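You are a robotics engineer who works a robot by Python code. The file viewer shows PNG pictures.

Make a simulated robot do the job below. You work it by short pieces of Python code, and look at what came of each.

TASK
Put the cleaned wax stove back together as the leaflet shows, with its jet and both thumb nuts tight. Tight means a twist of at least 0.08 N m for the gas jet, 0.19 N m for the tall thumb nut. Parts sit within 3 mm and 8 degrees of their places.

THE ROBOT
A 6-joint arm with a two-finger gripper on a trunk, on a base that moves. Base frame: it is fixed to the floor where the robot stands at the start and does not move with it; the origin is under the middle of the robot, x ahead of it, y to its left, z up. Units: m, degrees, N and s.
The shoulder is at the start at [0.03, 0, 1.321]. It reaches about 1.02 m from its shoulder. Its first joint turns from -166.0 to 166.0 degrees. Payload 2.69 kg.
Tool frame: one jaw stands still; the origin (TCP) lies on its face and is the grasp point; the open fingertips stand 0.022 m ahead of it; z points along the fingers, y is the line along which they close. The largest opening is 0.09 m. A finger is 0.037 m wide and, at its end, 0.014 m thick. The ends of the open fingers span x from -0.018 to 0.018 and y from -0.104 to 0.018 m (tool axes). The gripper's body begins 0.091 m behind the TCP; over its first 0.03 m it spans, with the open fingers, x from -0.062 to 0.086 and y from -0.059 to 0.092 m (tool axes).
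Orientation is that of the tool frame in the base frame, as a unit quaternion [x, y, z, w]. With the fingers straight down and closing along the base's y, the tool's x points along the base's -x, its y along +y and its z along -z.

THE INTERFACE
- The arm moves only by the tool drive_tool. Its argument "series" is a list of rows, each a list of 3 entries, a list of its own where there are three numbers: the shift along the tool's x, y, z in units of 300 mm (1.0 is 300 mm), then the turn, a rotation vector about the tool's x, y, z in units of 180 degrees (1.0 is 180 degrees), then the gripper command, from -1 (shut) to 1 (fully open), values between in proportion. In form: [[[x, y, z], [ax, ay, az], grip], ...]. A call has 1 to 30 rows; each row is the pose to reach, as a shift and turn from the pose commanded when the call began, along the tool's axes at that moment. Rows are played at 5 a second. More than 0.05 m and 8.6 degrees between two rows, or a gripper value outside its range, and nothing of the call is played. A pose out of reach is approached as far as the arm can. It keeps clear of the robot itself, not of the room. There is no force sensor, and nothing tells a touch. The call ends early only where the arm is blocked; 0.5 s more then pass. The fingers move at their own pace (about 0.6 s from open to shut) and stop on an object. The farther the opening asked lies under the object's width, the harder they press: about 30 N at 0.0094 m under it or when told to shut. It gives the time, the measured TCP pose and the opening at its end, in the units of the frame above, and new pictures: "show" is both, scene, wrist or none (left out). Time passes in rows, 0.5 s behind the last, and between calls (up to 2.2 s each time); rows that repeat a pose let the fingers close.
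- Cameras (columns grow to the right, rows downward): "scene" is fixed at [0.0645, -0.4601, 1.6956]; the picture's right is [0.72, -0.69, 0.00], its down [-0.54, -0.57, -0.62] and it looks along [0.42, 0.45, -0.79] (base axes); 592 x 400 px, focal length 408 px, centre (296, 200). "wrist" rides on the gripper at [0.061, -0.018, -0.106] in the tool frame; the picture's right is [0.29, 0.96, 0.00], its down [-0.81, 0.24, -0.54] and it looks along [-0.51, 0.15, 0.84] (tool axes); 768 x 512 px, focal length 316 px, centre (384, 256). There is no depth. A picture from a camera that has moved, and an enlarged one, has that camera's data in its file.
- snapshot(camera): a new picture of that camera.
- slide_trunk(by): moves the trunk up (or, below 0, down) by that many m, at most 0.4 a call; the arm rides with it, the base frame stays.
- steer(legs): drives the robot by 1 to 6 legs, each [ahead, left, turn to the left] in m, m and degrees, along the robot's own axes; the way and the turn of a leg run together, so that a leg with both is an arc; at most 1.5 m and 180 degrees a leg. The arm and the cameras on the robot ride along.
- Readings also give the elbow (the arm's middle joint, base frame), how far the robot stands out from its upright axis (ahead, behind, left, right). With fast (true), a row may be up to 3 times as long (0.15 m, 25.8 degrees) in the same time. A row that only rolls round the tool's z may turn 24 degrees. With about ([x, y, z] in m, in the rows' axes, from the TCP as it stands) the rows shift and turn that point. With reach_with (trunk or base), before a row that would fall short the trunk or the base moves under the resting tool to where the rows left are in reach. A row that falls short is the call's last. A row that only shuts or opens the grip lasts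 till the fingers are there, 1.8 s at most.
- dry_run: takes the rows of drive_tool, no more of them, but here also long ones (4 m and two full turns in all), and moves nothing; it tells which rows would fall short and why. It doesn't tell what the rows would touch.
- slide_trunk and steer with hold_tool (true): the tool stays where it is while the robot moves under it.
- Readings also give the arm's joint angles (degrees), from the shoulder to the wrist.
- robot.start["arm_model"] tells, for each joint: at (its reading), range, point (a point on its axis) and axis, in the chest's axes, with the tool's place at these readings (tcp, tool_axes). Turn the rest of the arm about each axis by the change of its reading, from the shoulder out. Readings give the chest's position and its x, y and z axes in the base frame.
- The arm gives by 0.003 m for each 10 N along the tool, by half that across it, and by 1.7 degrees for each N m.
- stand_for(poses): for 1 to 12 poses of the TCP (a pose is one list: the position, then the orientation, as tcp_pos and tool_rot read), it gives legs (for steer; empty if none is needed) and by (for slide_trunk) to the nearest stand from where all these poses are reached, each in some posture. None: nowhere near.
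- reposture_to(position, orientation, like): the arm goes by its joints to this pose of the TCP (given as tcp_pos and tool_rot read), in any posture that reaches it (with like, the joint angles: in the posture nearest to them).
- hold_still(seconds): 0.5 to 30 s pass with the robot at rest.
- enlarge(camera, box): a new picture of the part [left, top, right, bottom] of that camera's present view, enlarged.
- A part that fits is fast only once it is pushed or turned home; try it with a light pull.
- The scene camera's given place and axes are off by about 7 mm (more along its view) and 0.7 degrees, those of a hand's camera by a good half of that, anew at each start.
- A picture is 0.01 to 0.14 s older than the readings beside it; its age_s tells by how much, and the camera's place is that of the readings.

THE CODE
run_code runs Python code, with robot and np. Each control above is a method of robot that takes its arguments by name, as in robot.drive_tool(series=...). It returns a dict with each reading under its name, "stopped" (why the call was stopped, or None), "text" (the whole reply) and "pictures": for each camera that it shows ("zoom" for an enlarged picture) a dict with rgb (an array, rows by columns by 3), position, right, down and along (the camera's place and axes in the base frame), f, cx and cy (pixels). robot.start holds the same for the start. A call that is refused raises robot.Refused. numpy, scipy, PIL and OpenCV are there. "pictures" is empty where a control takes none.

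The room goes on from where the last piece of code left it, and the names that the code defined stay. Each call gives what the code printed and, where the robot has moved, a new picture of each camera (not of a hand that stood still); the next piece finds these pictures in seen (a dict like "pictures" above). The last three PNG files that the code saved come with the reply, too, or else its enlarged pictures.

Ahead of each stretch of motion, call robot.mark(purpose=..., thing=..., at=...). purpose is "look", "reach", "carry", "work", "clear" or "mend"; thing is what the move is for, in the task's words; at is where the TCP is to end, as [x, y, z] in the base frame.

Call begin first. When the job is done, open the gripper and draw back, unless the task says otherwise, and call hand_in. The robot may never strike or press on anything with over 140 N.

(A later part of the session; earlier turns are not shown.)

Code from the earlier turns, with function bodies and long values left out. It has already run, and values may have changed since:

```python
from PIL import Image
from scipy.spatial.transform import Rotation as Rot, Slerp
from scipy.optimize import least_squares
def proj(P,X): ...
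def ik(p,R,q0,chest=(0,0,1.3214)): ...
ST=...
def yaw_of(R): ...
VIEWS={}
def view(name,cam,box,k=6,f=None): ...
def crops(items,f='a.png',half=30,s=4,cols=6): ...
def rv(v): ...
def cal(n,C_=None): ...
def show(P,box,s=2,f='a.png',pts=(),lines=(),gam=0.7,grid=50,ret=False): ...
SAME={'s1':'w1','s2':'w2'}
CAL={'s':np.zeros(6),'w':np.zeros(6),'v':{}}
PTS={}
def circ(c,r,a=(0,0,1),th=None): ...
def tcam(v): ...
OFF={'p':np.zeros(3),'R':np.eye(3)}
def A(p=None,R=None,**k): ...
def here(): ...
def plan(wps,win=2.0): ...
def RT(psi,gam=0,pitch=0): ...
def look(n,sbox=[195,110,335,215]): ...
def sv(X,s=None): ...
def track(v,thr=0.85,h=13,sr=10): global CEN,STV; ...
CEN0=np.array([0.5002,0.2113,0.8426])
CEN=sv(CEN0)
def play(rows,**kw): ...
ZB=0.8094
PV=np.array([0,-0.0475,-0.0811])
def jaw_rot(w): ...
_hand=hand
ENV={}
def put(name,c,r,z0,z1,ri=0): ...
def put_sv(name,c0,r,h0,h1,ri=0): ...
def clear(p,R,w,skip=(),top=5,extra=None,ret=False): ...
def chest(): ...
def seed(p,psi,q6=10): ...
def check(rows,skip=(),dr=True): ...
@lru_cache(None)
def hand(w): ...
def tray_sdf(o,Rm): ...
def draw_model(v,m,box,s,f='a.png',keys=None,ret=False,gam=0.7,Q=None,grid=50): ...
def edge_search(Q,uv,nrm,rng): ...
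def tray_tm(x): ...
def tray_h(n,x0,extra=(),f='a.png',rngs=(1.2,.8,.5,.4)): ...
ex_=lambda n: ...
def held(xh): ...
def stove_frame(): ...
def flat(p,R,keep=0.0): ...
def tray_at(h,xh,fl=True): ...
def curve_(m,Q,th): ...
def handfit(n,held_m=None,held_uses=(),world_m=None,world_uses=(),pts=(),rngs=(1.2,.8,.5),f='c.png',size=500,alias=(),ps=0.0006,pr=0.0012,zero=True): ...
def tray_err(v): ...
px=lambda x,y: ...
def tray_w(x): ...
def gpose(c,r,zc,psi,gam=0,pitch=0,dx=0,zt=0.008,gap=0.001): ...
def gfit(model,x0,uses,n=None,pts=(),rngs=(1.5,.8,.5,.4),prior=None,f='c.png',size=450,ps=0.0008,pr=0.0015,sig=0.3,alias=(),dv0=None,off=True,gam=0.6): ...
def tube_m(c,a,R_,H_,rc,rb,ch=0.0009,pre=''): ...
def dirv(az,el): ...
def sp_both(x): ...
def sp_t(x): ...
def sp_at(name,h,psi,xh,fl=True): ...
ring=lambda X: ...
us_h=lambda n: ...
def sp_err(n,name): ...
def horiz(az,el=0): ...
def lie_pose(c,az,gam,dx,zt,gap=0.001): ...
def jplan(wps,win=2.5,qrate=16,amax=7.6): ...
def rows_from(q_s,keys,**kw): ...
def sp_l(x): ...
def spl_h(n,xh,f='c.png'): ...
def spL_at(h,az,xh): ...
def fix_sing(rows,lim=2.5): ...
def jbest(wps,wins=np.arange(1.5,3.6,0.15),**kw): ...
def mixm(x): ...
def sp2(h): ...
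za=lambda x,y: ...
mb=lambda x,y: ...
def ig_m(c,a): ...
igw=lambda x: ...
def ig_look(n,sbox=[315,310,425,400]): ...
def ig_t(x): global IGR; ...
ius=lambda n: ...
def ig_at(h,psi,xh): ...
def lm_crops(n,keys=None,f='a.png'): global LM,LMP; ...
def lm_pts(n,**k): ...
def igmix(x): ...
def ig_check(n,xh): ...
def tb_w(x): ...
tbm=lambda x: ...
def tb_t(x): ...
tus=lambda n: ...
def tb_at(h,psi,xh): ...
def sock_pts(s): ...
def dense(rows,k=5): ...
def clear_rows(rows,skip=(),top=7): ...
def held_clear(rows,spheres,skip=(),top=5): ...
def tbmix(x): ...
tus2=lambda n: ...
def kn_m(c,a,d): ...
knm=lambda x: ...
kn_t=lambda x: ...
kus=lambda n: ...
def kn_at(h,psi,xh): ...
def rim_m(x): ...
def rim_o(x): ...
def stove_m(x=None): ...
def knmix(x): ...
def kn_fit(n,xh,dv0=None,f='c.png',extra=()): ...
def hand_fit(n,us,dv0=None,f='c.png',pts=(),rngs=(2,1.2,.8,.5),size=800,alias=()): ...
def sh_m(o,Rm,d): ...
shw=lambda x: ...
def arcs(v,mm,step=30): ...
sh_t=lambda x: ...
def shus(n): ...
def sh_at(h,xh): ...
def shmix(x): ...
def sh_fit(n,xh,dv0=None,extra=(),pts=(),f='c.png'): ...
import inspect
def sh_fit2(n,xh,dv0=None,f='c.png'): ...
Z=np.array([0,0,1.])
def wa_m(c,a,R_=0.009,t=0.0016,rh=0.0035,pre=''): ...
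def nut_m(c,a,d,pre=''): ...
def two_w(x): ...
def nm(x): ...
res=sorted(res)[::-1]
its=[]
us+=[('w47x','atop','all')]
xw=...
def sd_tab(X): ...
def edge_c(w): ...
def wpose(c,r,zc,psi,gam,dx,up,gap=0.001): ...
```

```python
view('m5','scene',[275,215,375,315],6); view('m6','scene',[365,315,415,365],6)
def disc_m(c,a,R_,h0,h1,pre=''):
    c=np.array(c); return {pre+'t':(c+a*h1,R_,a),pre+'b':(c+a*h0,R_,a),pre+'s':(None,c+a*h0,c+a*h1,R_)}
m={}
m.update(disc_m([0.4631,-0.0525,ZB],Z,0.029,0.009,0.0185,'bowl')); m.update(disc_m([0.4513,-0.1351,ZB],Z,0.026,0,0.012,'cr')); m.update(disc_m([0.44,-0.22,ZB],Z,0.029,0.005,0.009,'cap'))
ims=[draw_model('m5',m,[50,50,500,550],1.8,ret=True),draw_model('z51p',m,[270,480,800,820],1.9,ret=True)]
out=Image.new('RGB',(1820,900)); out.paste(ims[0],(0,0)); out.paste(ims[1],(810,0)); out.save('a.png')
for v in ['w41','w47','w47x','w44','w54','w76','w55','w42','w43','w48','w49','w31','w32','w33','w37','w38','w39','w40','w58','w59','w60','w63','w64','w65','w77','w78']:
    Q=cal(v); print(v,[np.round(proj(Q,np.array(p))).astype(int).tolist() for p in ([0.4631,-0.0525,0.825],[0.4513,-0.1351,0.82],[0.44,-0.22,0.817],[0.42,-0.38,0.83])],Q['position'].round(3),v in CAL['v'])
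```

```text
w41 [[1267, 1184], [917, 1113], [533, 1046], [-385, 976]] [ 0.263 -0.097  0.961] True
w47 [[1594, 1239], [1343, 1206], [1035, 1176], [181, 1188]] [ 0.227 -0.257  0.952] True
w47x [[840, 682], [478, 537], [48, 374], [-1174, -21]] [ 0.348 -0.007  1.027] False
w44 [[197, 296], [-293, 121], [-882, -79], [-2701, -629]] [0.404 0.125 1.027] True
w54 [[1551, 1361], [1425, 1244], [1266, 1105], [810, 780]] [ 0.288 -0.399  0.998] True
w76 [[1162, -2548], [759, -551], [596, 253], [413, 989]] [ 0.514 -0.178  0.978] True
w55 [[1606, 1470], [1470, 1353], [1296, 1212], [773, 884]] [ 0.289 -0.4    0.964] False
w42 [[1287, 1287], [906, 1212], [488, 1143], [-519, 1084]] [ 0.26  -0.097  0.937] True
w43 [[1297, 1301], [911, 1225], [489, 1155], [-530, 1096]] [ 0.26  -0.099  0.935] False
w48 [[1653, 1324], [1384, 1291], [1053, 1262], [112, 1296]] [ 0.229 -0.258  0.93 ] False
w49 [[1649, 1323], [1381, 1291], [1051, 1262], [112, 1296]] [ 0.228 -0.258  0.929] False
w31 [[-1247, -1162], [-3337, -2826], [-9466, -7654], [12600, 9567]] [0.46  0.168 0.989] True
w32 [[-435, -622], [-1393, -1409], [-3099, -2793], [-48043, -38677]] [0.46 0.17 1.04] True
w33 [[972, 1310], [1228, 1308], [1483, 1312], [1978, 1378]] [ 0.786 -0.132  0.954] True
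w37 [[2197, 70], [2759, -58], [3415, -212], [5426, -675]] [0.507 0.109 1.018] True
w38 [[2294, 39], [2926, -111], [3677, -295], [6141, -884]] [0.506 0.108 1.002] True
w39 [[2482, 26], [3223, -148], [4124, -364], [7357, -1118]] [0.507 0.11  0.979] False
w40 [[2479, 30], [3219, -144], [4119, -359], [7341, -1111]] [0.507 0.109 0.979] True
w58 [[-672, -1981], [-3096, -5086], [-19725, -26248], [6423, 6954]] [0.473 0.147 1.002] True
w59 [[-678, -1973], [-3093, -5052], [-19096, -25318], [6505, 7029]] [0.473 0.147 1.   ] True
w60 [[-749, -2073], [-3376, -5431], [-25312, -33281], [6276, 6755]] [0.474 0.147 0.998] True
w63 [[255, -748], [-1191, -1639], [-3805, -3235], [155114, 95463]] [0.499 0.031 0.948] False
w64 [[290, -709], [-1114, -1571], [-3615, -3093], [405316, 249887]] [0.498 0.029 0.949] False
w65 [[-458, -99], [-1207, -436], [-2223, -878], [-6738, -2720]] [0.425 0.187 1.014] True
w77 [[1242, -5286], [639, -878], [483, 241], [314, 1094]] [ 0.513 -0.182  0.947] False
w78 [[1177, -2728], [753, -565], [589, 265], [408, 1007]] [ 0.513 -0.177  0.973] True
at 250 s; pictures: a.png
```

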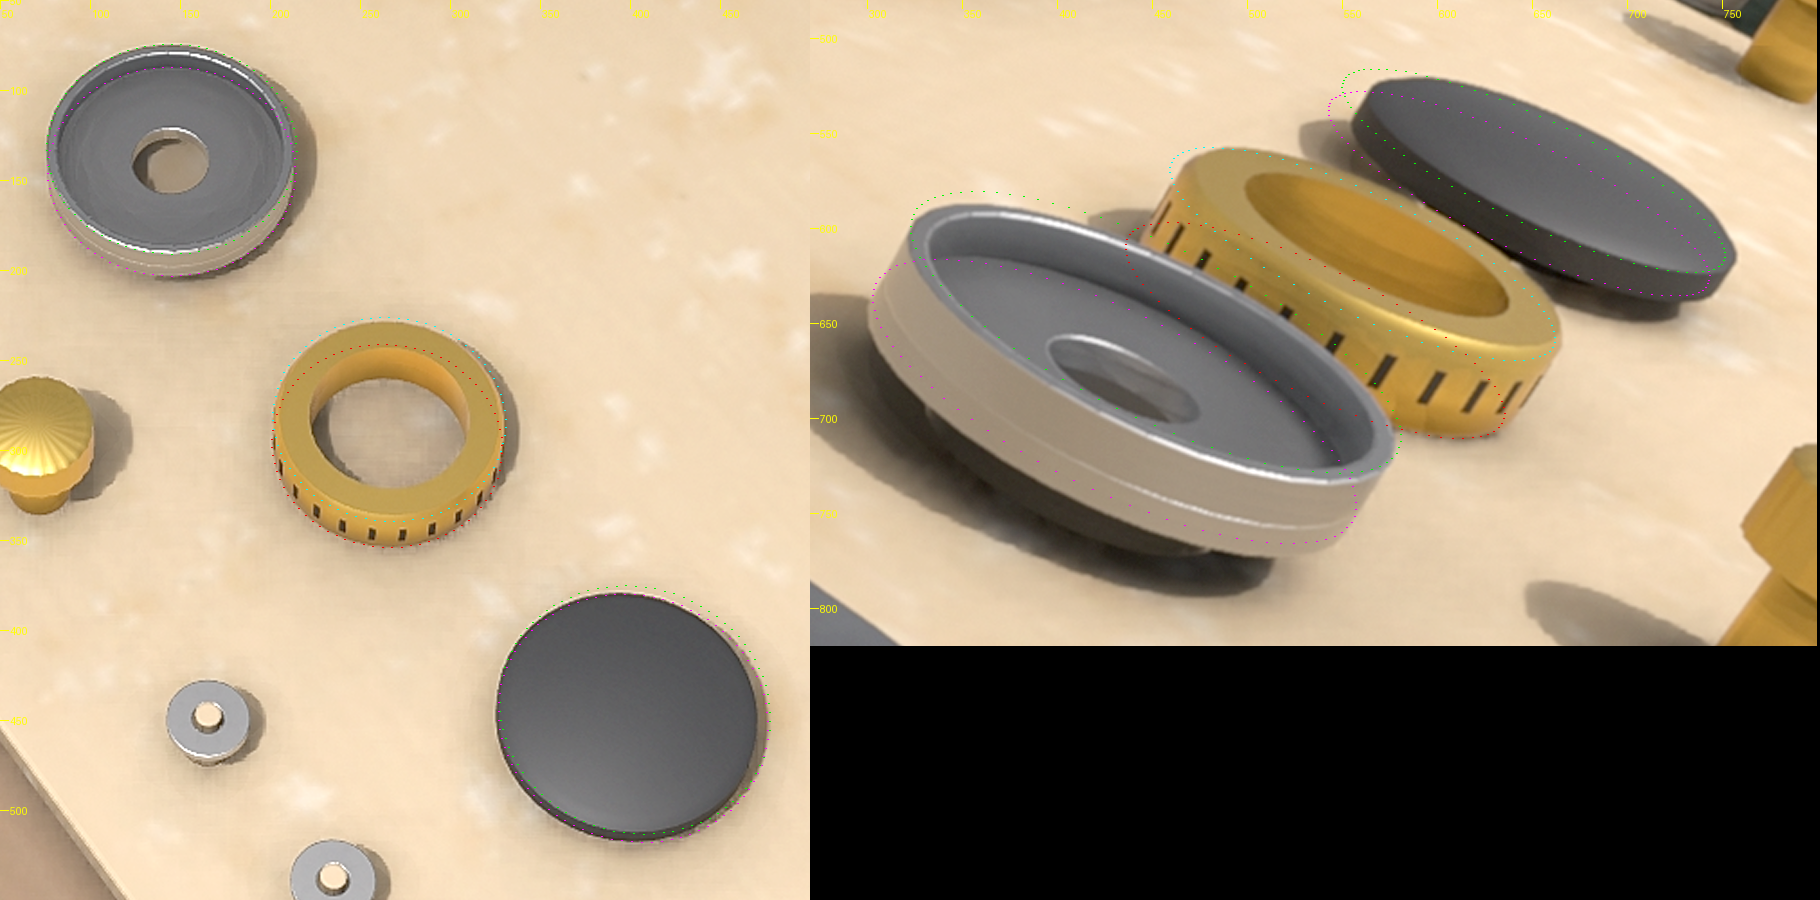

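```python
SC=cal('m4')['position']
def vis(p,R,w,X):
    S,Lb=hand(round(w,4)); C_=p+S[:,:3]@R.T; out=[]
    for x in np.atleast_2d(X):
        d=SC-x; d/=np.linalg.norm(d); t=np.clip((C_-x)@d,0,None); e=np.linalg.norm(C_-x-t[:,None]*d,axis=1)-S[:,3]; i=e.argmin(); out.append('%s %.0f'%(Lb[i],e[i]*1000))
    return out
put('cap',(0.4385,-0.2197),0.029,ZB,ZB+0.0125)
put('w1',xw[:2],0.009,0.8184,0.820); put('w2',xw[2:4],0.009,0.8184,0.820)
for nm_,c,dx in (('w1',xw[:2],0.005),('w2',xw[2:4],-0.005)):
  for psi in (-15,0,15,30,45,60,79,100,120):
    p,R=wpose(c,0.009,0.819,psi,9,dx,0.0014); a=A(p,R)
    print(nm_,psi,ik(a['p'],a['R'],seed(p,psi,20),chest())[0].round(0)[4:],vis(p,R,0.023,np.r_[c,0.82]),end=' '); clear(p,R,0.023,skip=(nm_,'table','board'),top=2)
for nm_,dx in (('studR',-0.005),('studL',0.005)):
  for psi in (65,79,90):
    c=sv(PTS[nm_]); p,R=wpose(c,0.009,CEN[2]+0.044,psi,9,dx,0.0014,gap=0)
    print(nm_,psi,vis(p,R,0.017,[np.r_[c[:2],CEN[2]+0.044],c]),end=' '); clear(p-[0,0,0.009],R,0.022,skip=(nm_,),top=4)
```

```text
w1 -15 [ 44.  12. -58.] ['body 0'] w2/bump -6.9  cap/tip 26.7
w1 0 [ 33.  14. -61.] ['cam -2'] w2/bump -6.9  cap/back 21.5
w1 15 [ 24.  16. -67.] ['cam -16'] w2/bump -0.9  cap/back 15.3
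w1 30 [ 16.  17. -73.] ['cam -11'] w2/tip 4.3  cap/back 13.5
w1 45 [  9.  18. -80.] ['cam 4'] w2/tip 10.3  cap/back 15.8
w1 60 [  2.  18. -87.] ['fixed 2'] cap/back 16.1  crown/back 16.9
w1 79 [ -7.  18. -96.] ['fixed -1'] crown/back 9.7  cap/back 21.7
w1 100 [ -17.   17. -105.] ['lamp -10'] crown/back 10.9  w2/fixed 21.1
w1 120 [ -29.   15. -112.] ['lamp -27'] crown/back 11.8  w2/fixed 14.5
w2 -15 [ 37.  14. -57.] ['body -5'] peg1/back 2.8  w1/fixed 12.1
w2 0 [ 27.  16. -62.] ['body 0'] peg1/back 2.8  w1/fixed 11.9
w2 15 [ 19.  17. -68.] ['cam -4'] peg1/back 1.5  w1/fixed 10.2
w2 30 [ 12.  19. -75.] ['cam -0'] peg1/tip 6.9  w1/fixed 11.4
w2 45 [  5.  20. -83.] ['fixed 0'] cap/back 8.6  peg1/tip 10.6
w2 60 [ -1.  20. -91.] ['fixed -1'] cap/back 3.1  peg1/tip 17.3
w2 79 [  -9.   20. -100.] ['fixed -1'] cap/back 2.1  w1/fixed 24.6
w2 100 [ -19.   19. -111.] ['lamp -17'] cap/back 0.3  w1/tip 18.4
w2 120 [ -29.   16. -120.] ['lamp -25'] cap/back 5.5  w1/tip 9.4
studR 65 ['fixed 1', 'fixed 2'] tabs/fixed 2.6  ring/fixed 5.3  spR/fixed 5.5  trayw/tip 14.8
studR 79 ['fixed -1', 'fixed -0'] tabs/fixed 2.6  spR/fixed 5.5  ring/fixed 7.8  trayw/tip 14.8
studR 90 ['fixed -0', 'fixed -1'] tabs/fixed 2.6  ring/tip 3.2  spR/fixed 5.5  trayw/tip 14.8
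studL 65 ['fixed 5', 'fixed 6'] ring/tip 1.9  tabs/fixed 2.6  spL/fixed 5.5  trayw/tip 14.8
studL 79 ['fixed 2', 'fixed 3'] tabs/fixed 2.6  spL/fixed 5.5  ring/fixed 7.8  trayw/tip 14.8
studL 90 ['fixed -0', 'fixed 0'] tabs/fixed 2.6  spL/fixed 5.5  ring/fixed 6.0  trayw/tip 14.8
at 250 s; pictures: none, as the robot has not moved
```

```python
p0,R0_=here(); yh=R0_[:,1]
pg,Rg=wpose(xw[:2],0.009,0.819,55,9,-0.0045,0.0014,gap=0.0015)
rel=[(ST['p'],ST['R'],0.008),(ST['p']+yh*0.0008,ST['R'],0.013),(ST['p']+yh*0.0015,ST['R'],0.013)]
sav=dict(ST); ST['p'],ST['R'],ST['w']=rel[-1]
up=p0+yh*0.0015+[0,0,0.052]
ph=pg+[0,0,0.018]
w1_=plan([A(up,R0_,w=0.013,v=0.022,n=2.4),A(up+[-0.01,-0.03,0.012],RT(-88),w=0.013),A((ph+[0.005,0.05,0.085]),RT(5,4),w=0.024),A(ph+[0,0,0.03],RT(50,8.5),w=0.024),A(ph,Rg,w=0.024,v=0.02)],win=2.0)
ST.update(sav)
rows=rel+w1_
check(rows)
print(max(np.degrees(Rot.from_matrix(a[1].T@b[1]).magnitude()) for a,b in zip(rows,rows[1:])))
for r in rows[:9]: print(r[0].round(4),round(yaw_of(r[1]),1),r[2],end=' '); clear(r[0]+OFF['p'],OFF['R']@r[1],r[2],top=3)
```

```text
28 rows; q min [-25.  24.   0. 119.  -1.  19. -85.] max [ 27.  41.   0. 138.  10.  28. 125.] end [ 27.  41.   0. 128.   4.  20. -85.] max step [ 4.  3.  0.  3.  2.  2. 13.] err 0.0
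path: ring/edge -4.3 @0.2  tube/fixed 9.0 @3.0  w1/fixed 11.3 @28.0  knob/bump 12.2 @1.8  w2/tip 13.7 @28.0  jet/fixed 15.9 @3.0  board/tip 18.8 @28.0
every row is in reach
7.831191612282851
[0.4533 0.197  0.8921] -98.6 0.008 ring/fixed -1.8  tube/fixed 10.4  knob/bump 15.1
[0.4541 0.1969 0.8921] -98.6 0.013 ring/fixed -1.0  tube/fixed 9.6  knob/bump 12.4
[0.4548 0.1968 0.8921] -98.6 0.013 ring/fixed -0.4  tube/fixed 9.0  knob/bump 12.7
[0.4548 0.1968 0.8976] -98.6 0.013 ring/fixed -0.3  tube/fixed 10.9  knob/bump 17.7
[0.4548 0.1968 0.9129] -98.6 0.013 ring/fixed -0.1  tube/fixed 19.5  jet/fixed 29.8
[0.4542 0.1949 0.9331] -97.9 0.013 ring/fixed 17.6  tube/fixed 36.4  jet/fixed 46.9
[0.4503 0.1832 0.9479] -94.0 0.013 ring/fixed 32.3  tube/fixed 51.1  studR/fixed 59.5
[0.4436 0.1619 0.9539] -86.7 0.024 ring/fixed 38.4  studR/fixed 57.2  tube/fixed 61.1
[0.4369 0.1388 0.9543] -78.9 0.024 ring/fixed 43.0  studR/fixed 57.2  tabs/fixed 65.9
at 250 s; pictures: scene, wrist
```

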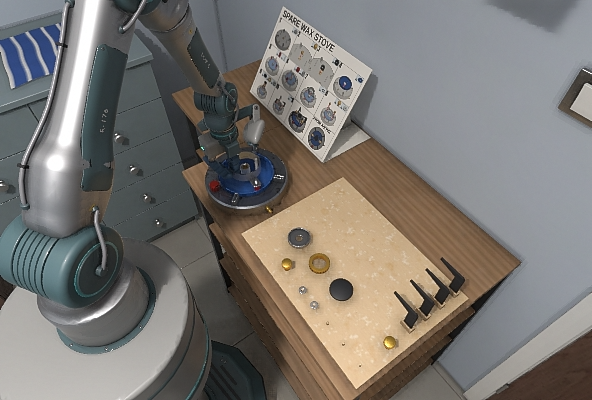

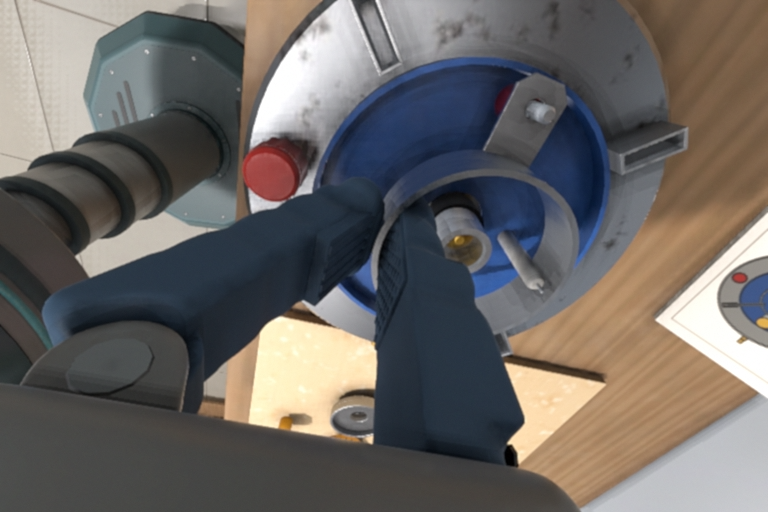

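```python
rel=[(ST['p'],ST['R'],0.014),(ST['p']+yh*0.0012,ST['R'],0.014),(ST['p']+yh*0.003,ST['R'],0.014)]
sav=dict(ST); ST['p'],ST['R'],ST['w']=rel[-1]
up=p0+yh*0.003+[0,0,0.052]
w1_=plan([A(up,R0_,w=0.014,v=0.022,n=2.4),A(up+[-0.01,-0.03,0.012],RT(-88),w=0.014),A((ph+[0.005,0.05,0.085]),RT(5,4),w=0.024),A(ph+[0,0,0.03],RT(50,8.5),w=0.024),A(ph,Rg,w=0.024,v=0.02)],win=2.0)
ST.update(sav)
rows=rel+w1_
robot.mark(purpose='clear',thing='wind shield',at=list(map(float,up)))
play(rows[:7])
robot.mark(purpose='reach',thing='washer',at=list(map(float,pg)))
play(rows[7:])
look('82',[270,250,350,330]); view('s82a','scene',[195,110,335,215],6); track('s82a')
m=two_w(xw)
ims=[draw_model('w82',m,[900,300,1700,1100],1.1,ret=True),draw_model('s82',m,[50,100,350,400],2.93,ret=True)]
out=Image.new('RGB',(1760,880)); out.paste(ims[0],(0,0)); out.paste(ims[1],(880,0)); out.save('a.png')
show('s82a',[50,200,650,630],2,f='b.png',grid=0)
```

```text
t 252.3 tcp [0.451  0.181  0.9497] yaw -93.7 open 0.014 | meas-cmd mm [-0.8 -2.   1.8] deg [-0.24 -0.19  0.23] q [-23.3, 30.9, 0.0, 121.0, -0.5, 27.6, 117.6] 
t 257.6 tcp [ 0.3613 -0.1602  0.8544] yaw 54.3 open 0.0239 | meas-cmd mm [-0.9 -2.7  1.3] deg [ 0.28  0.01 -0.35] q [26.7, 41.3, 0.0, 128.3, 4.7, 19.6, -85.7] 
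stove shift mm [ -8.78 -21.34] turn deg -3.05 29 feat, res 0.38
at 258 s; pictures: scene, wrist, a.png, b.png
```

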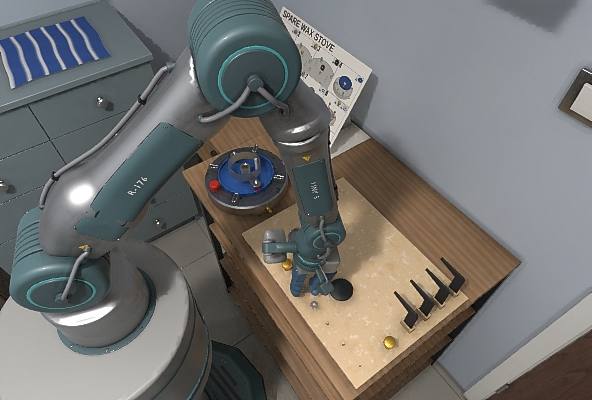

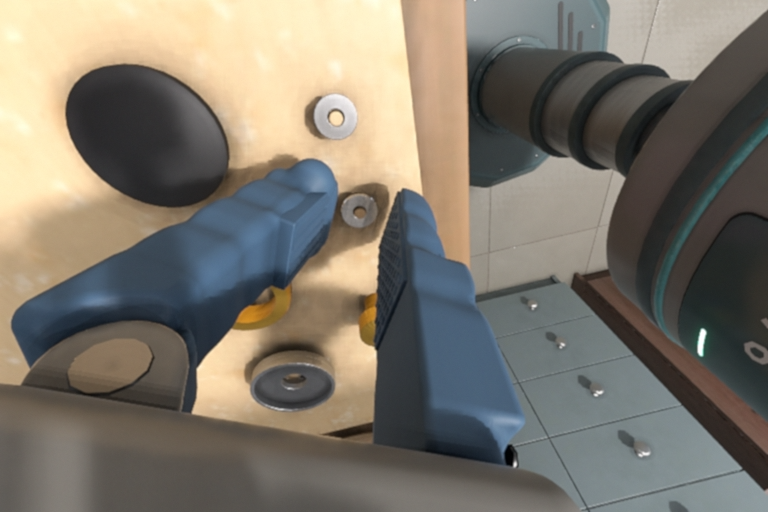

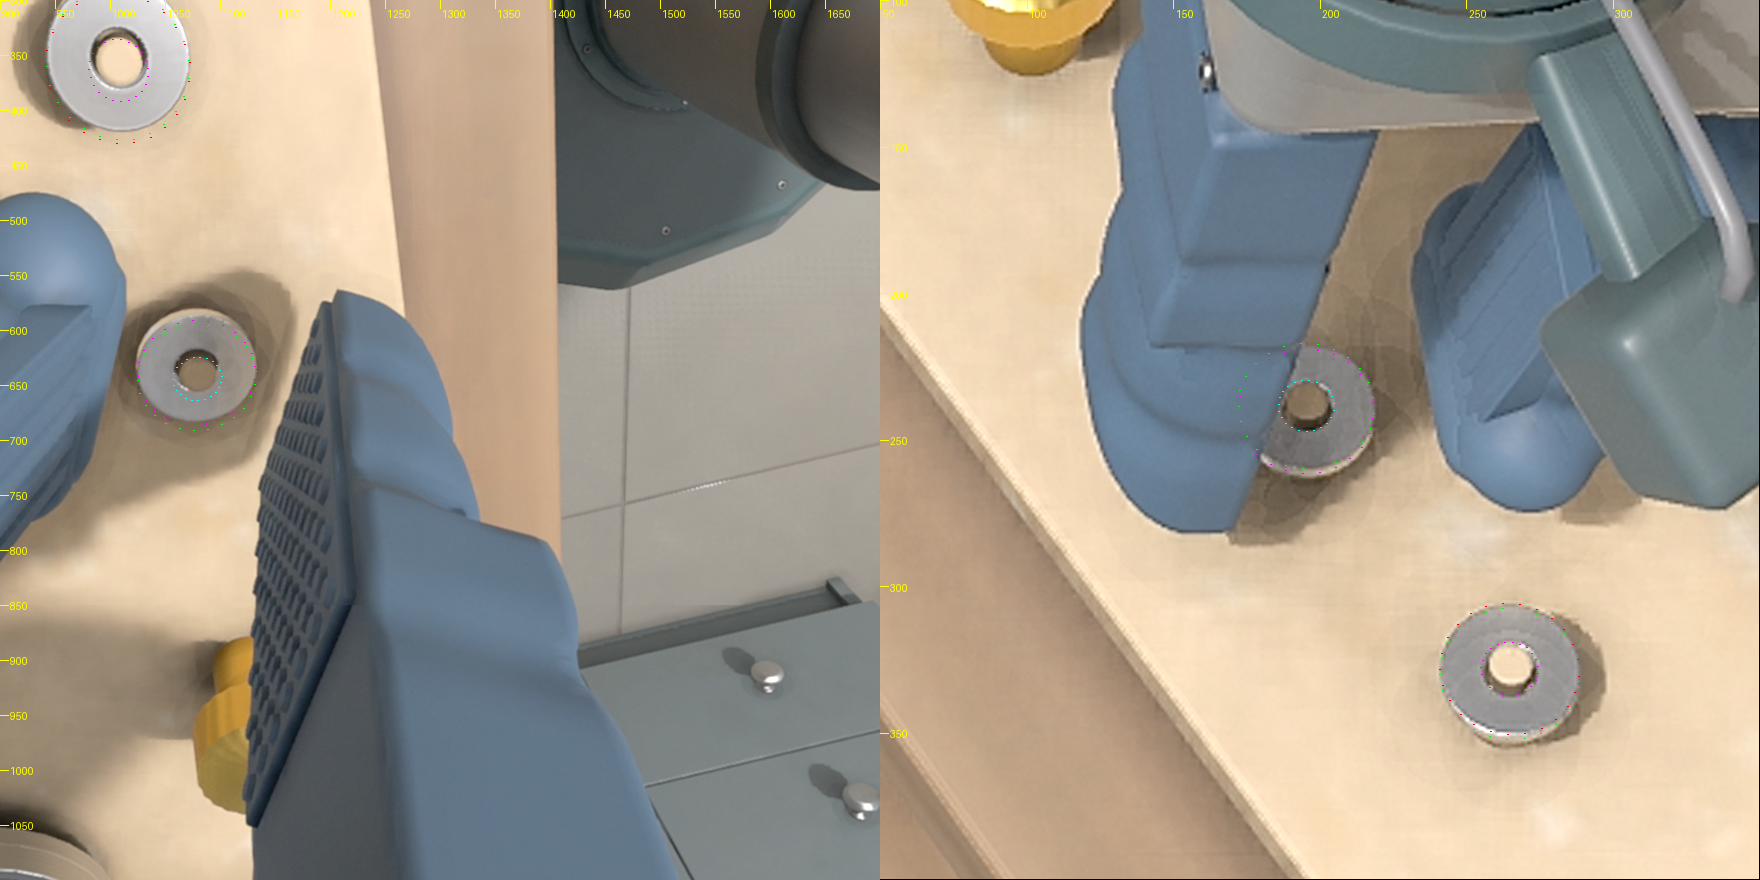

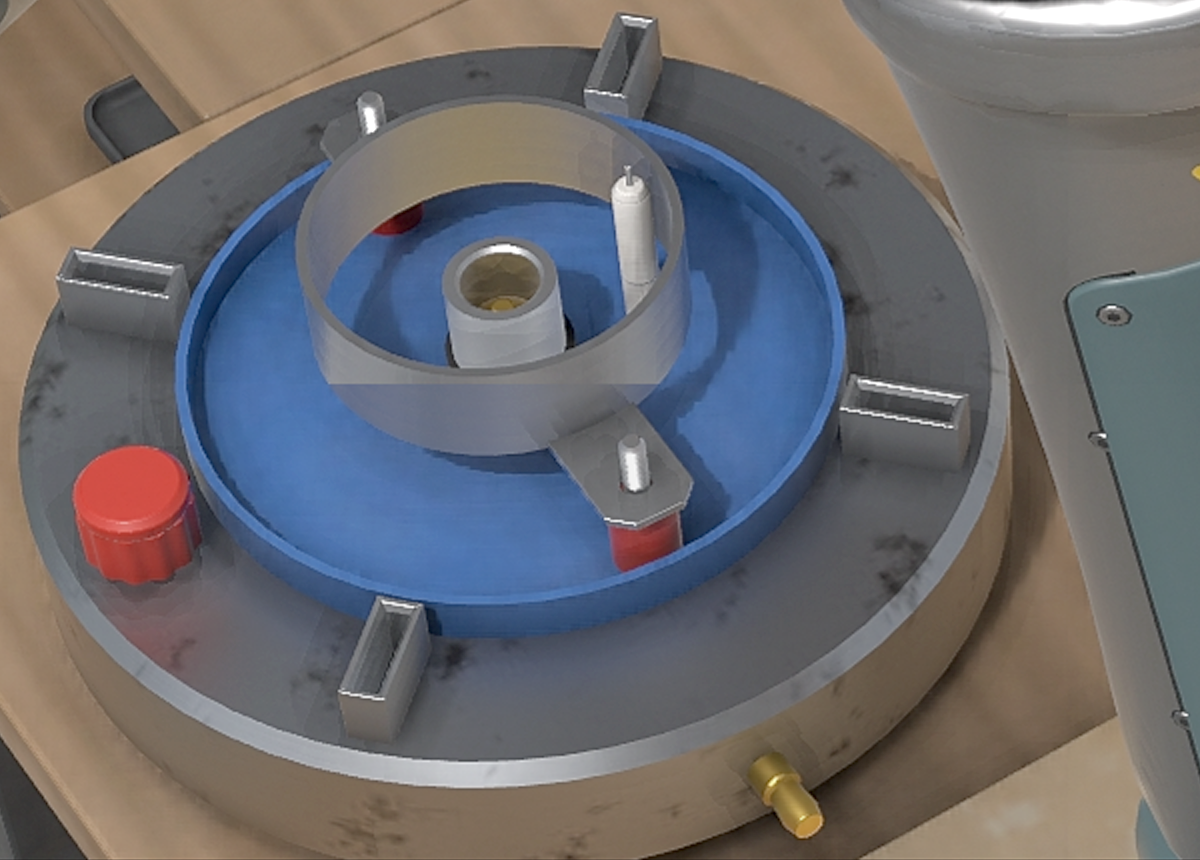

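```python
lm_crops('82') if len(inspect.signature(lm_crops).parameters)>0 and inspect.signature(lm_crops).parameters['keys'].default is not inspect._empty else None
```

```text
at 258 s; pictures: a.png
```

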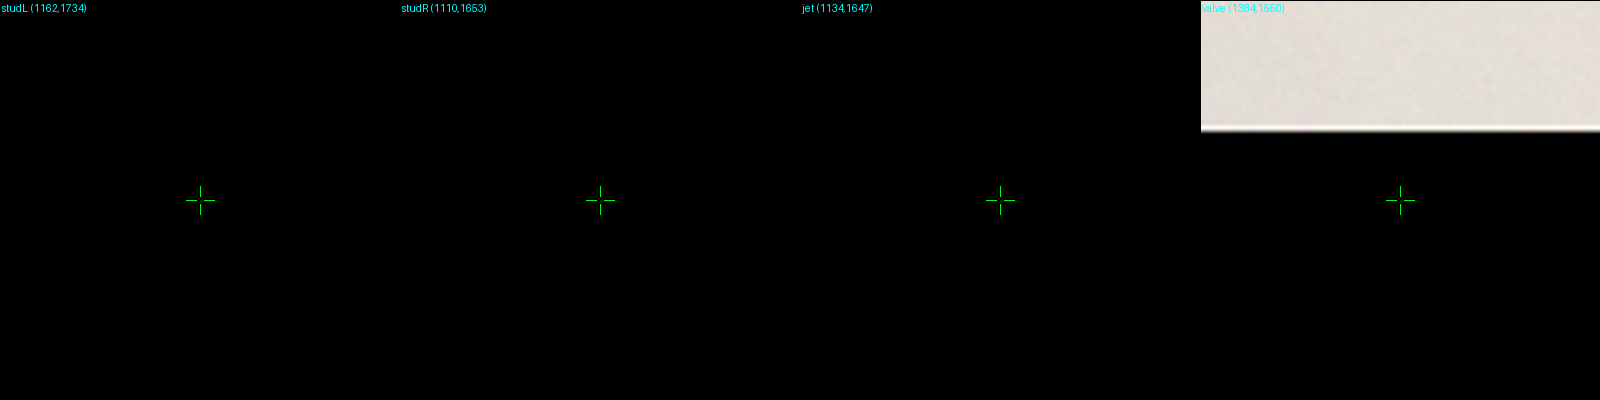

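```python
def loose(x):
    m=two_w(np.r_[x[:6],0.0016,0.0036])
    m.update(disc_m([x[6],x[7],ZB],Z,x[8],x[9],x[10],'bowl')); m.update(disc_m([x[11],x[12],ZB],Z,x[13],x[14],x[15],'cap'))
    return m
x0=np.r_[xw[:4],0.819,0.009,0.4631,-0.0525,0.029,0.009,0.0185,0.4385,-0.2197,0.0285,0.006,0.010]
us=[]
for k in 'ab': us+=[('m4',k+'top','far'),('m4',k+'bot',(-40,40)),('w82',k+'top',(70,290))]
us+=[('m5','bowlt',(90,270)),('m5','bowlb',(-60,60)),('w82','bowlt',(90,270)),('w82','bowlb',(-60,60)),('m5','capt',(100,260)),('m5','capb',(-70,70)),('w82','capt',(150,260)),('w82','capb',(-70,70))]
us+=[('w76','capt',(100,260)),('w76','capb',(-70,70))]
xl=gfit(loose,x0,us,'82',dv0=[0,0.0018,0,0,0,0],rngs=(1.8,1.2,.8,.5,.3),size=450,f='a.png',ps=0.0012,pr=0.001)
```

```text
fit [ 0.3712 -0.1593  0.3646 -0.2036  0.8207  0.0088  0.4629 -0.0523  0.0288  0.0088  0.0188  0.438  -0.2195  0.0278  0.0051  0.0101] res 0.028 dv [0.21 0.94 1.65] [-0.02  0.    0.04]
OFF [ 0.52 -1.09  1.86] [ 0.29 -0.01 -0.24]
at 258 s; pictures: a.png
```

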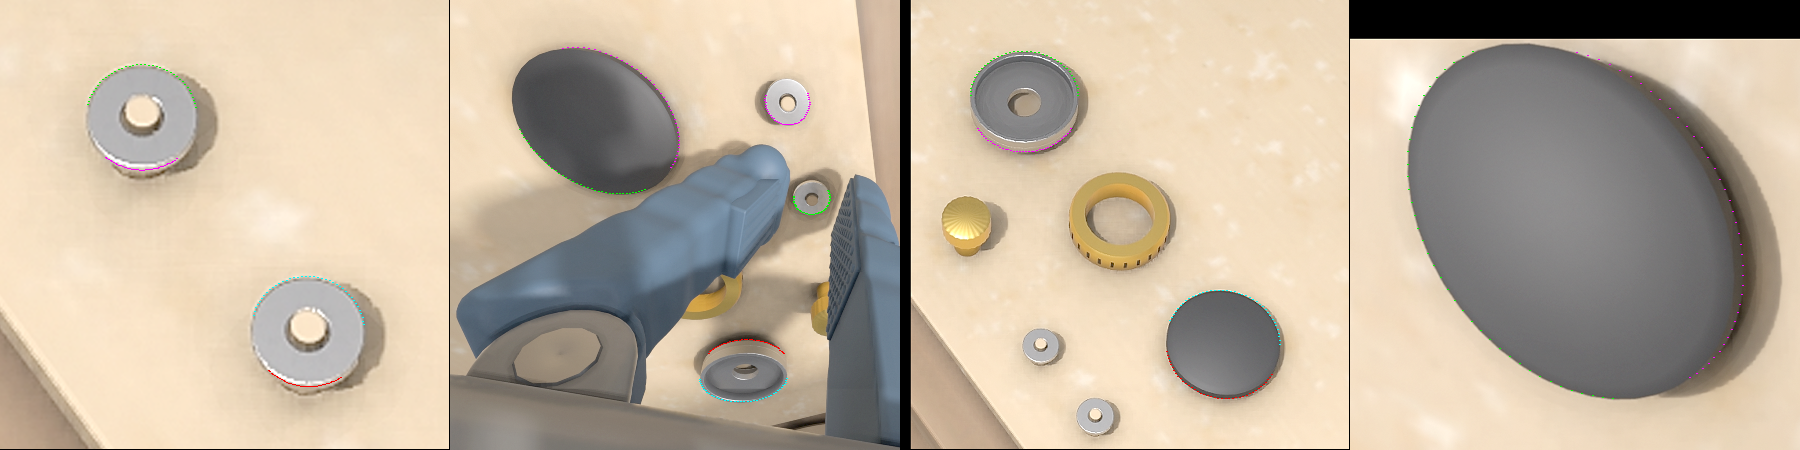

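```python
W1=xl[:2].copy(); W2=xl[2:4].copy(); ZW=0.8205
put('w1',W1,0.0088,ZW-0.0008,ZW+0.0008); put('w2',W2,0.0088,ZW-0.0008,ZW+0.0008); put('cap',xl[11:13],0.028,ZB,ZB+0.0125)
pg,Rg=wpose(W1,0.0088,ZW,55,9,-0.0045,0.0012,gap=0.0008)
print(pg-here()[0])
rows=plan([A(pg+RT(55)[:,1]*0.0008+[0,0,0.005],Rg,v=0.012),A(pg,Rg,v=0.005)],win=1.0)
check(rows)
play(rows)
look('83',[270,250,350,330])
m=loose(xl)
us=[('w83',k+'top',(70,290)) for k in 'ab']+[('w83','bowlt',(90,270)),('w83','bowlb',(-60,60)),('w83','capt',(150,260)),('w83','capb',(-70,70))]
gfit(lambda x:loose(xl),[0.],us,'83',dv0=CAL['v']['w82'],rngs=(1.8,1.2,.8,.5,.3),size=800,f='a.png',ps=0.0012,pr=0.001,prior=lambda x:x)
p,R=cal('w83')['tool']; print('washer in tool',(R.T@(np.r_[W1,xl[4]]-p)*1000).round(2),'planned',(Rg.T@(np.r_[W1,ZW]-pg)*1000).round(2))
show('s83',[80,130,330,380],3.5,f='b.png',grid=0)
```

```text
[-0.     -0.0002 -0.019 ]
4 rows; q min [ 26.  42.   0. 128.   3.  17. -85.] max [ 26.  44.   0. 129.   4.  19. -84.] end [ 26.  44.   0. 128.   3.  17. -85.] max step [0. 1. 0. 0. 0. 1. 0.] err 0.0
path: w1/fixed 0.5 @4.0  board/tip 1.9 @4.0  w2/tip 5.9 @3.0  table/tip 13.6 @4.0  cap/back 14.9 @4.0  crown/tip 27.6 @3.8  nut1/fixed 37.1 @0.2
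every row is in reach
t 258.7 tcp [ 0.3625 -0.1595  0.8358] yaw 55.5 open 0.0239 | meas-cmd mm [ 0.3 -1.8  1.7] deg [ 0.12 -0.3   0.26] q [26.5, 44.0, 0.0, 128.0, 4.3, 16.5, -86.1] 
fit [0.] res 0.036 dv [0.37 0.7  0.81] [ 0.05  0.02 -0.07]
OFF [ 1.09 -1.09  2.34] [ 0.17 -0.24  0.21]
washer in tool [-4.11 -9.04 14.54] planned [-4.5  -9.48 14.14]
at 259 s; pictures: scene, wrist, a.png, b.png
```

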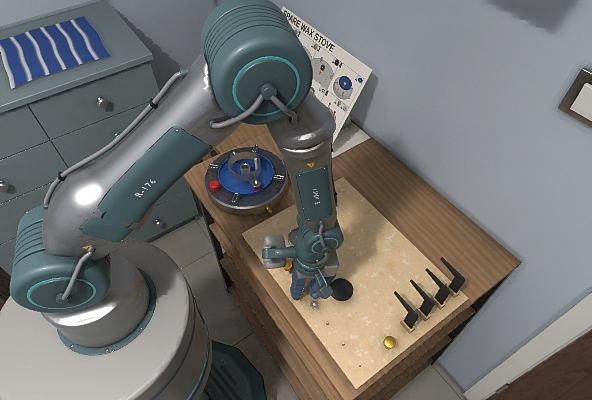

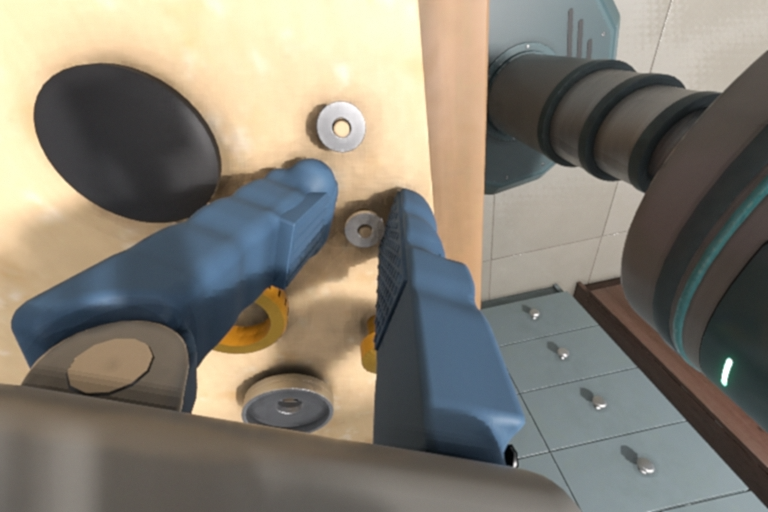

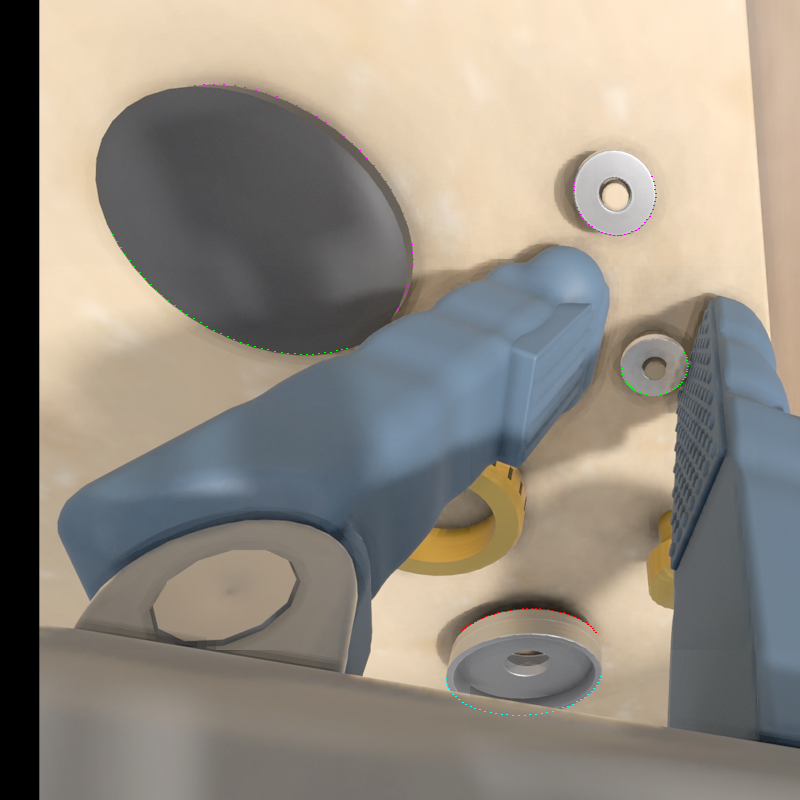

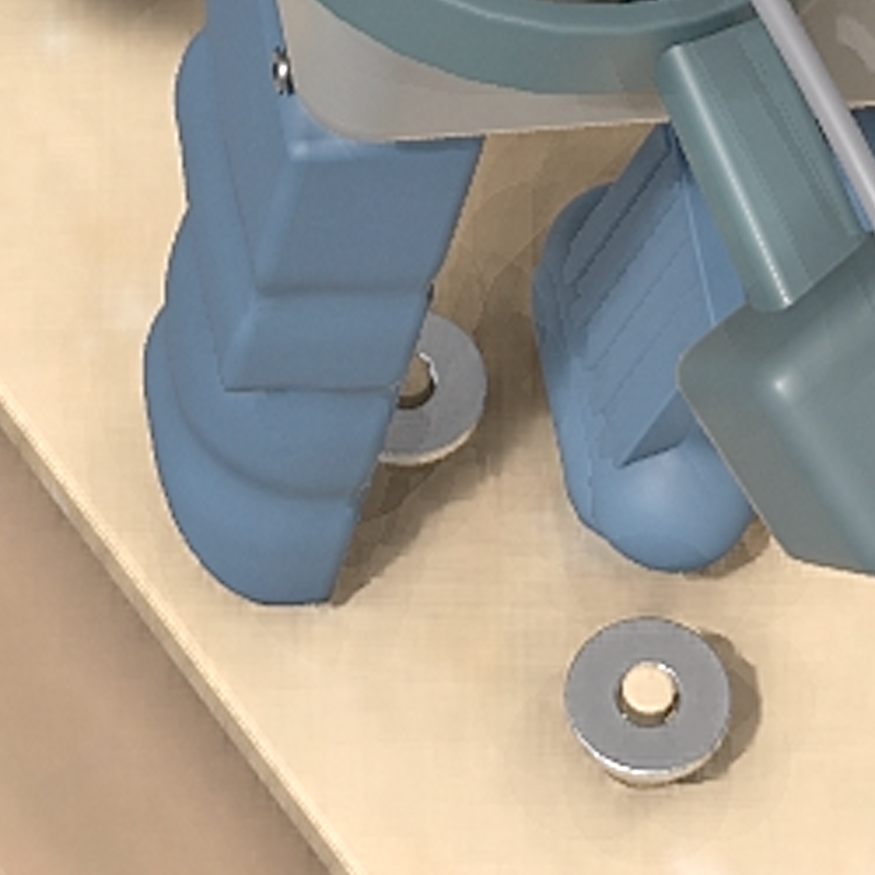

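```python
rows=[(ST['p'],ST['R'],w) for w in (0.019,0.0155,0.012,0.012)]
play(rows)
look('84',[270,250,350,330])
def wa_t(x): return wa_m(x[:3],rv([x[3],x[4],0])@np.array([0,0,-1.]),0.0088,0.0016,0.0036)
a0=Rg.T@Z; print(a0)
CAL['v']['w84']=CAL['v']['w83']
ims=[show('w84',[950,550,1250,850],2.8,ret=True),show('s84',[120,160,280,320],5.25,ret=True)]
out=Image.new('RGB',(1680,840)); out.paste(ims[0],(0,0)); out.paste(ims[1],(840,0)); out.save('a.png')
```

```text
t 259.9 tcp [ 0.3624 -0.1601  0.835 ] yaw 55.3 open 0.0124 | meas-cmd mm [ 0.2 -2.4  0.9] deg [ 0.11 -0.29  0.1 ] q [26.5, 44.0, 0.0, 127.9, 4.4, 16.7, -86.3] 
[ 0.      0.1564 -0.9877]
at 260 s; pictures: scene, wrist, a.png
```

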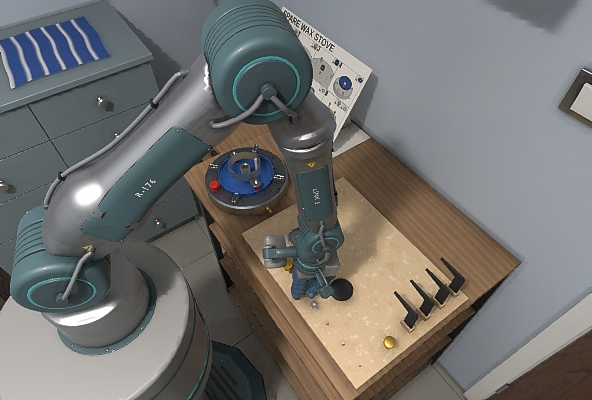

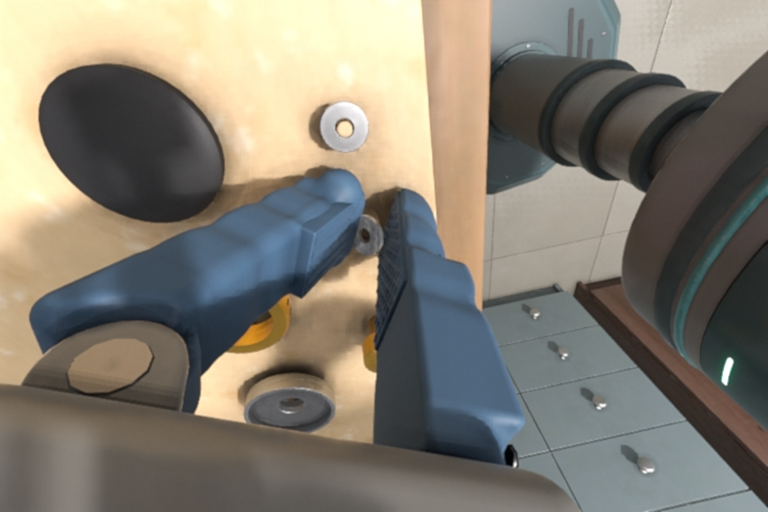

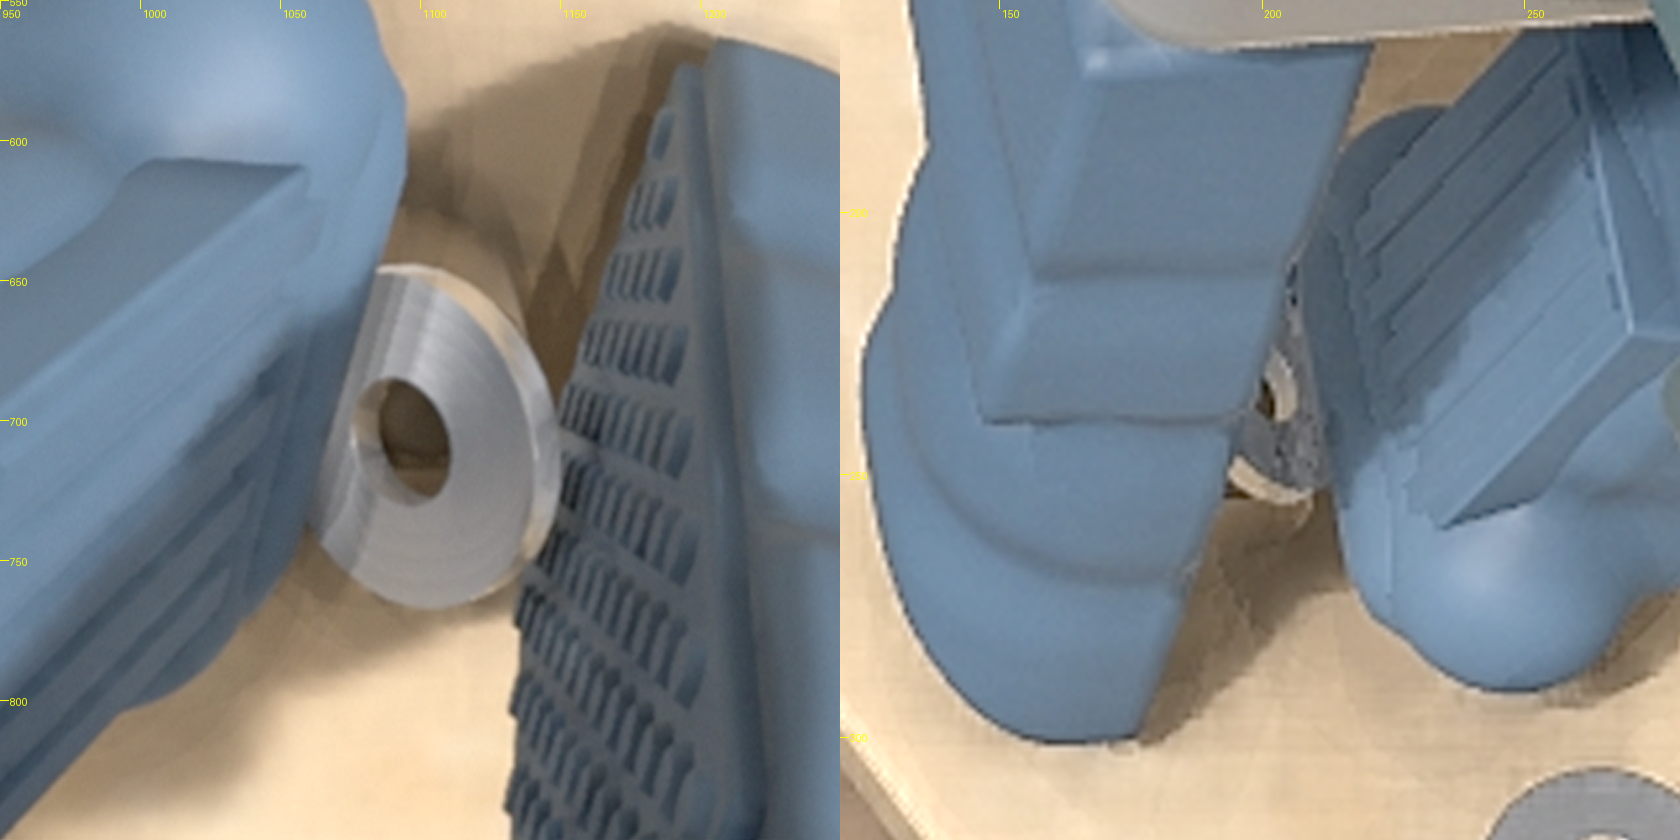

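```python
us=[('w84','btop',(70,290)),('w84','bowlt',(90,270)),('w84','bowlb',(-60,60)),('w84','capt',(150,260)),('w84','capb',(-70,70))]
gfit(lambda x:loose(xl),[0.],us,'84',dv0=CAL['v']['w83'],rngs=(1.2,.8,.5,.3),f=None,ps=0.0012,pr=0.001,prior=lambda x:x,off=False)
view('z84','wrist',[335,200,405,270],6); SAME['z84']='w84'; CAL['v']['z84']=CAL['v']['w84']
Q=tcam('w84'); Qs=tcam('s84')
T=lambda u,v:np.array([950+(u+.5)/2.8-.5,550+(v+.5)/2.8-.5])
top_pts=[T(400,270),T(460,298),T(505,360),T(528,430),T(528,500),T(500,575),T(440,605),T(380,595),T(330,550)]
hole_pts=[T(397,378),T(432,400),T(451,450),T(438,497),T(405,503),T(365,470),T(351,430),T(368,388)]
Ts=lambda u,v:np.array([120+(u-840+.5)/5.25-.5,160+(v+.5)/5.25-.5])
s_top=[Ts(1240,457),Ts(1270,482),Ts(1300,490)]; s_hole=[Ts(1297,400),Ts(1288,420),Ts(1285,365)]
def dist(Q,c,r,a,pts):
    C_=proj(Q,circ(c,r,a,np.linspace(0,2*np.pi,1500))); return np.array([np.linalg.norm(C_-p,axis=1).min() for p in pts])
def f(x):
    m=wa_t(x); return np.r_[dist(Q,*m['top'],top_pts),dist(Q,*m['in'],hole_pts),dist(Qs,*m['top'],s_top)*2,dist(Qs,*m['in'],s_hole)*2]
best=None
for t in (-0.3,-0.6,-0.9):
    s=least_squares(f,[-0.004,-0.007,0.012,t,0],x_scale=[1e-3]*3+[0.05]*2,diff_step=1e-2)
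    print(s.x.round(4),s.cost)
    if best is None or s.cost<best.cost: best=s
x=best.x; m=wa_t(x); p,R=cal('w84')['tool']
print('centre world',(p+R@x[:3]).round(4),'peg',W1,'axis',(R@m['top'][2]).round(2),'tool axis',m['top'][2].round(2))
a=m['top'][2]; e=np.array([0,1.,0]); e-=a*(e@a); e/=np.linalg.norm(e)
print('ends in tool',(x[:3]+e*0.0088).round(4),(x[:3]-e*0.0088).round(4),'edge centre',edge_c(0.0124))
ims=[draw_model('w84',m,[950,550,1250,850],2.8,ret=True,Q=Q),draw_model('s84',m,[120,160,280,320],5.25,ret=True,Q=Qs)]
out=Image.new('RGB',(1680,840)); out.paste(ims[0],(0,0)); out.paste(ims[1],(840,0)); out.save('a.png')
show('z84',[0,0,420,420],2,f='b.png',grid=0)
```

```text
fit [0.] res 0.031 dv [1.14 1.02 1.72] [ 0.05  0.01 -0.03]
[-0.0038 -0.0084  0.0092 -0.7288 -0.0172] 9.89222275102984
[-0.0039 -0.0084  0.0092 -0.7289 -0.0189] 9.911281627926169
[-0.0038 -0.0084  0.0092 -0.7291 -0.0173] 9.892173994781205
centre world [ 0.3722 -0.16    0.8264] peg [ 0.3712 -0.1593] axis [ 0.63 -0.45  0.64] tool axis [ 0.02 -0.67 -0.75]
ends in tool [-0.0037 -0.0018  0.0033] [-0.004  -0.0149  0.015 ] edge centre [ 0.     -0.0205  0.0092]
at 260 s; pictures: a.png, b.png
```

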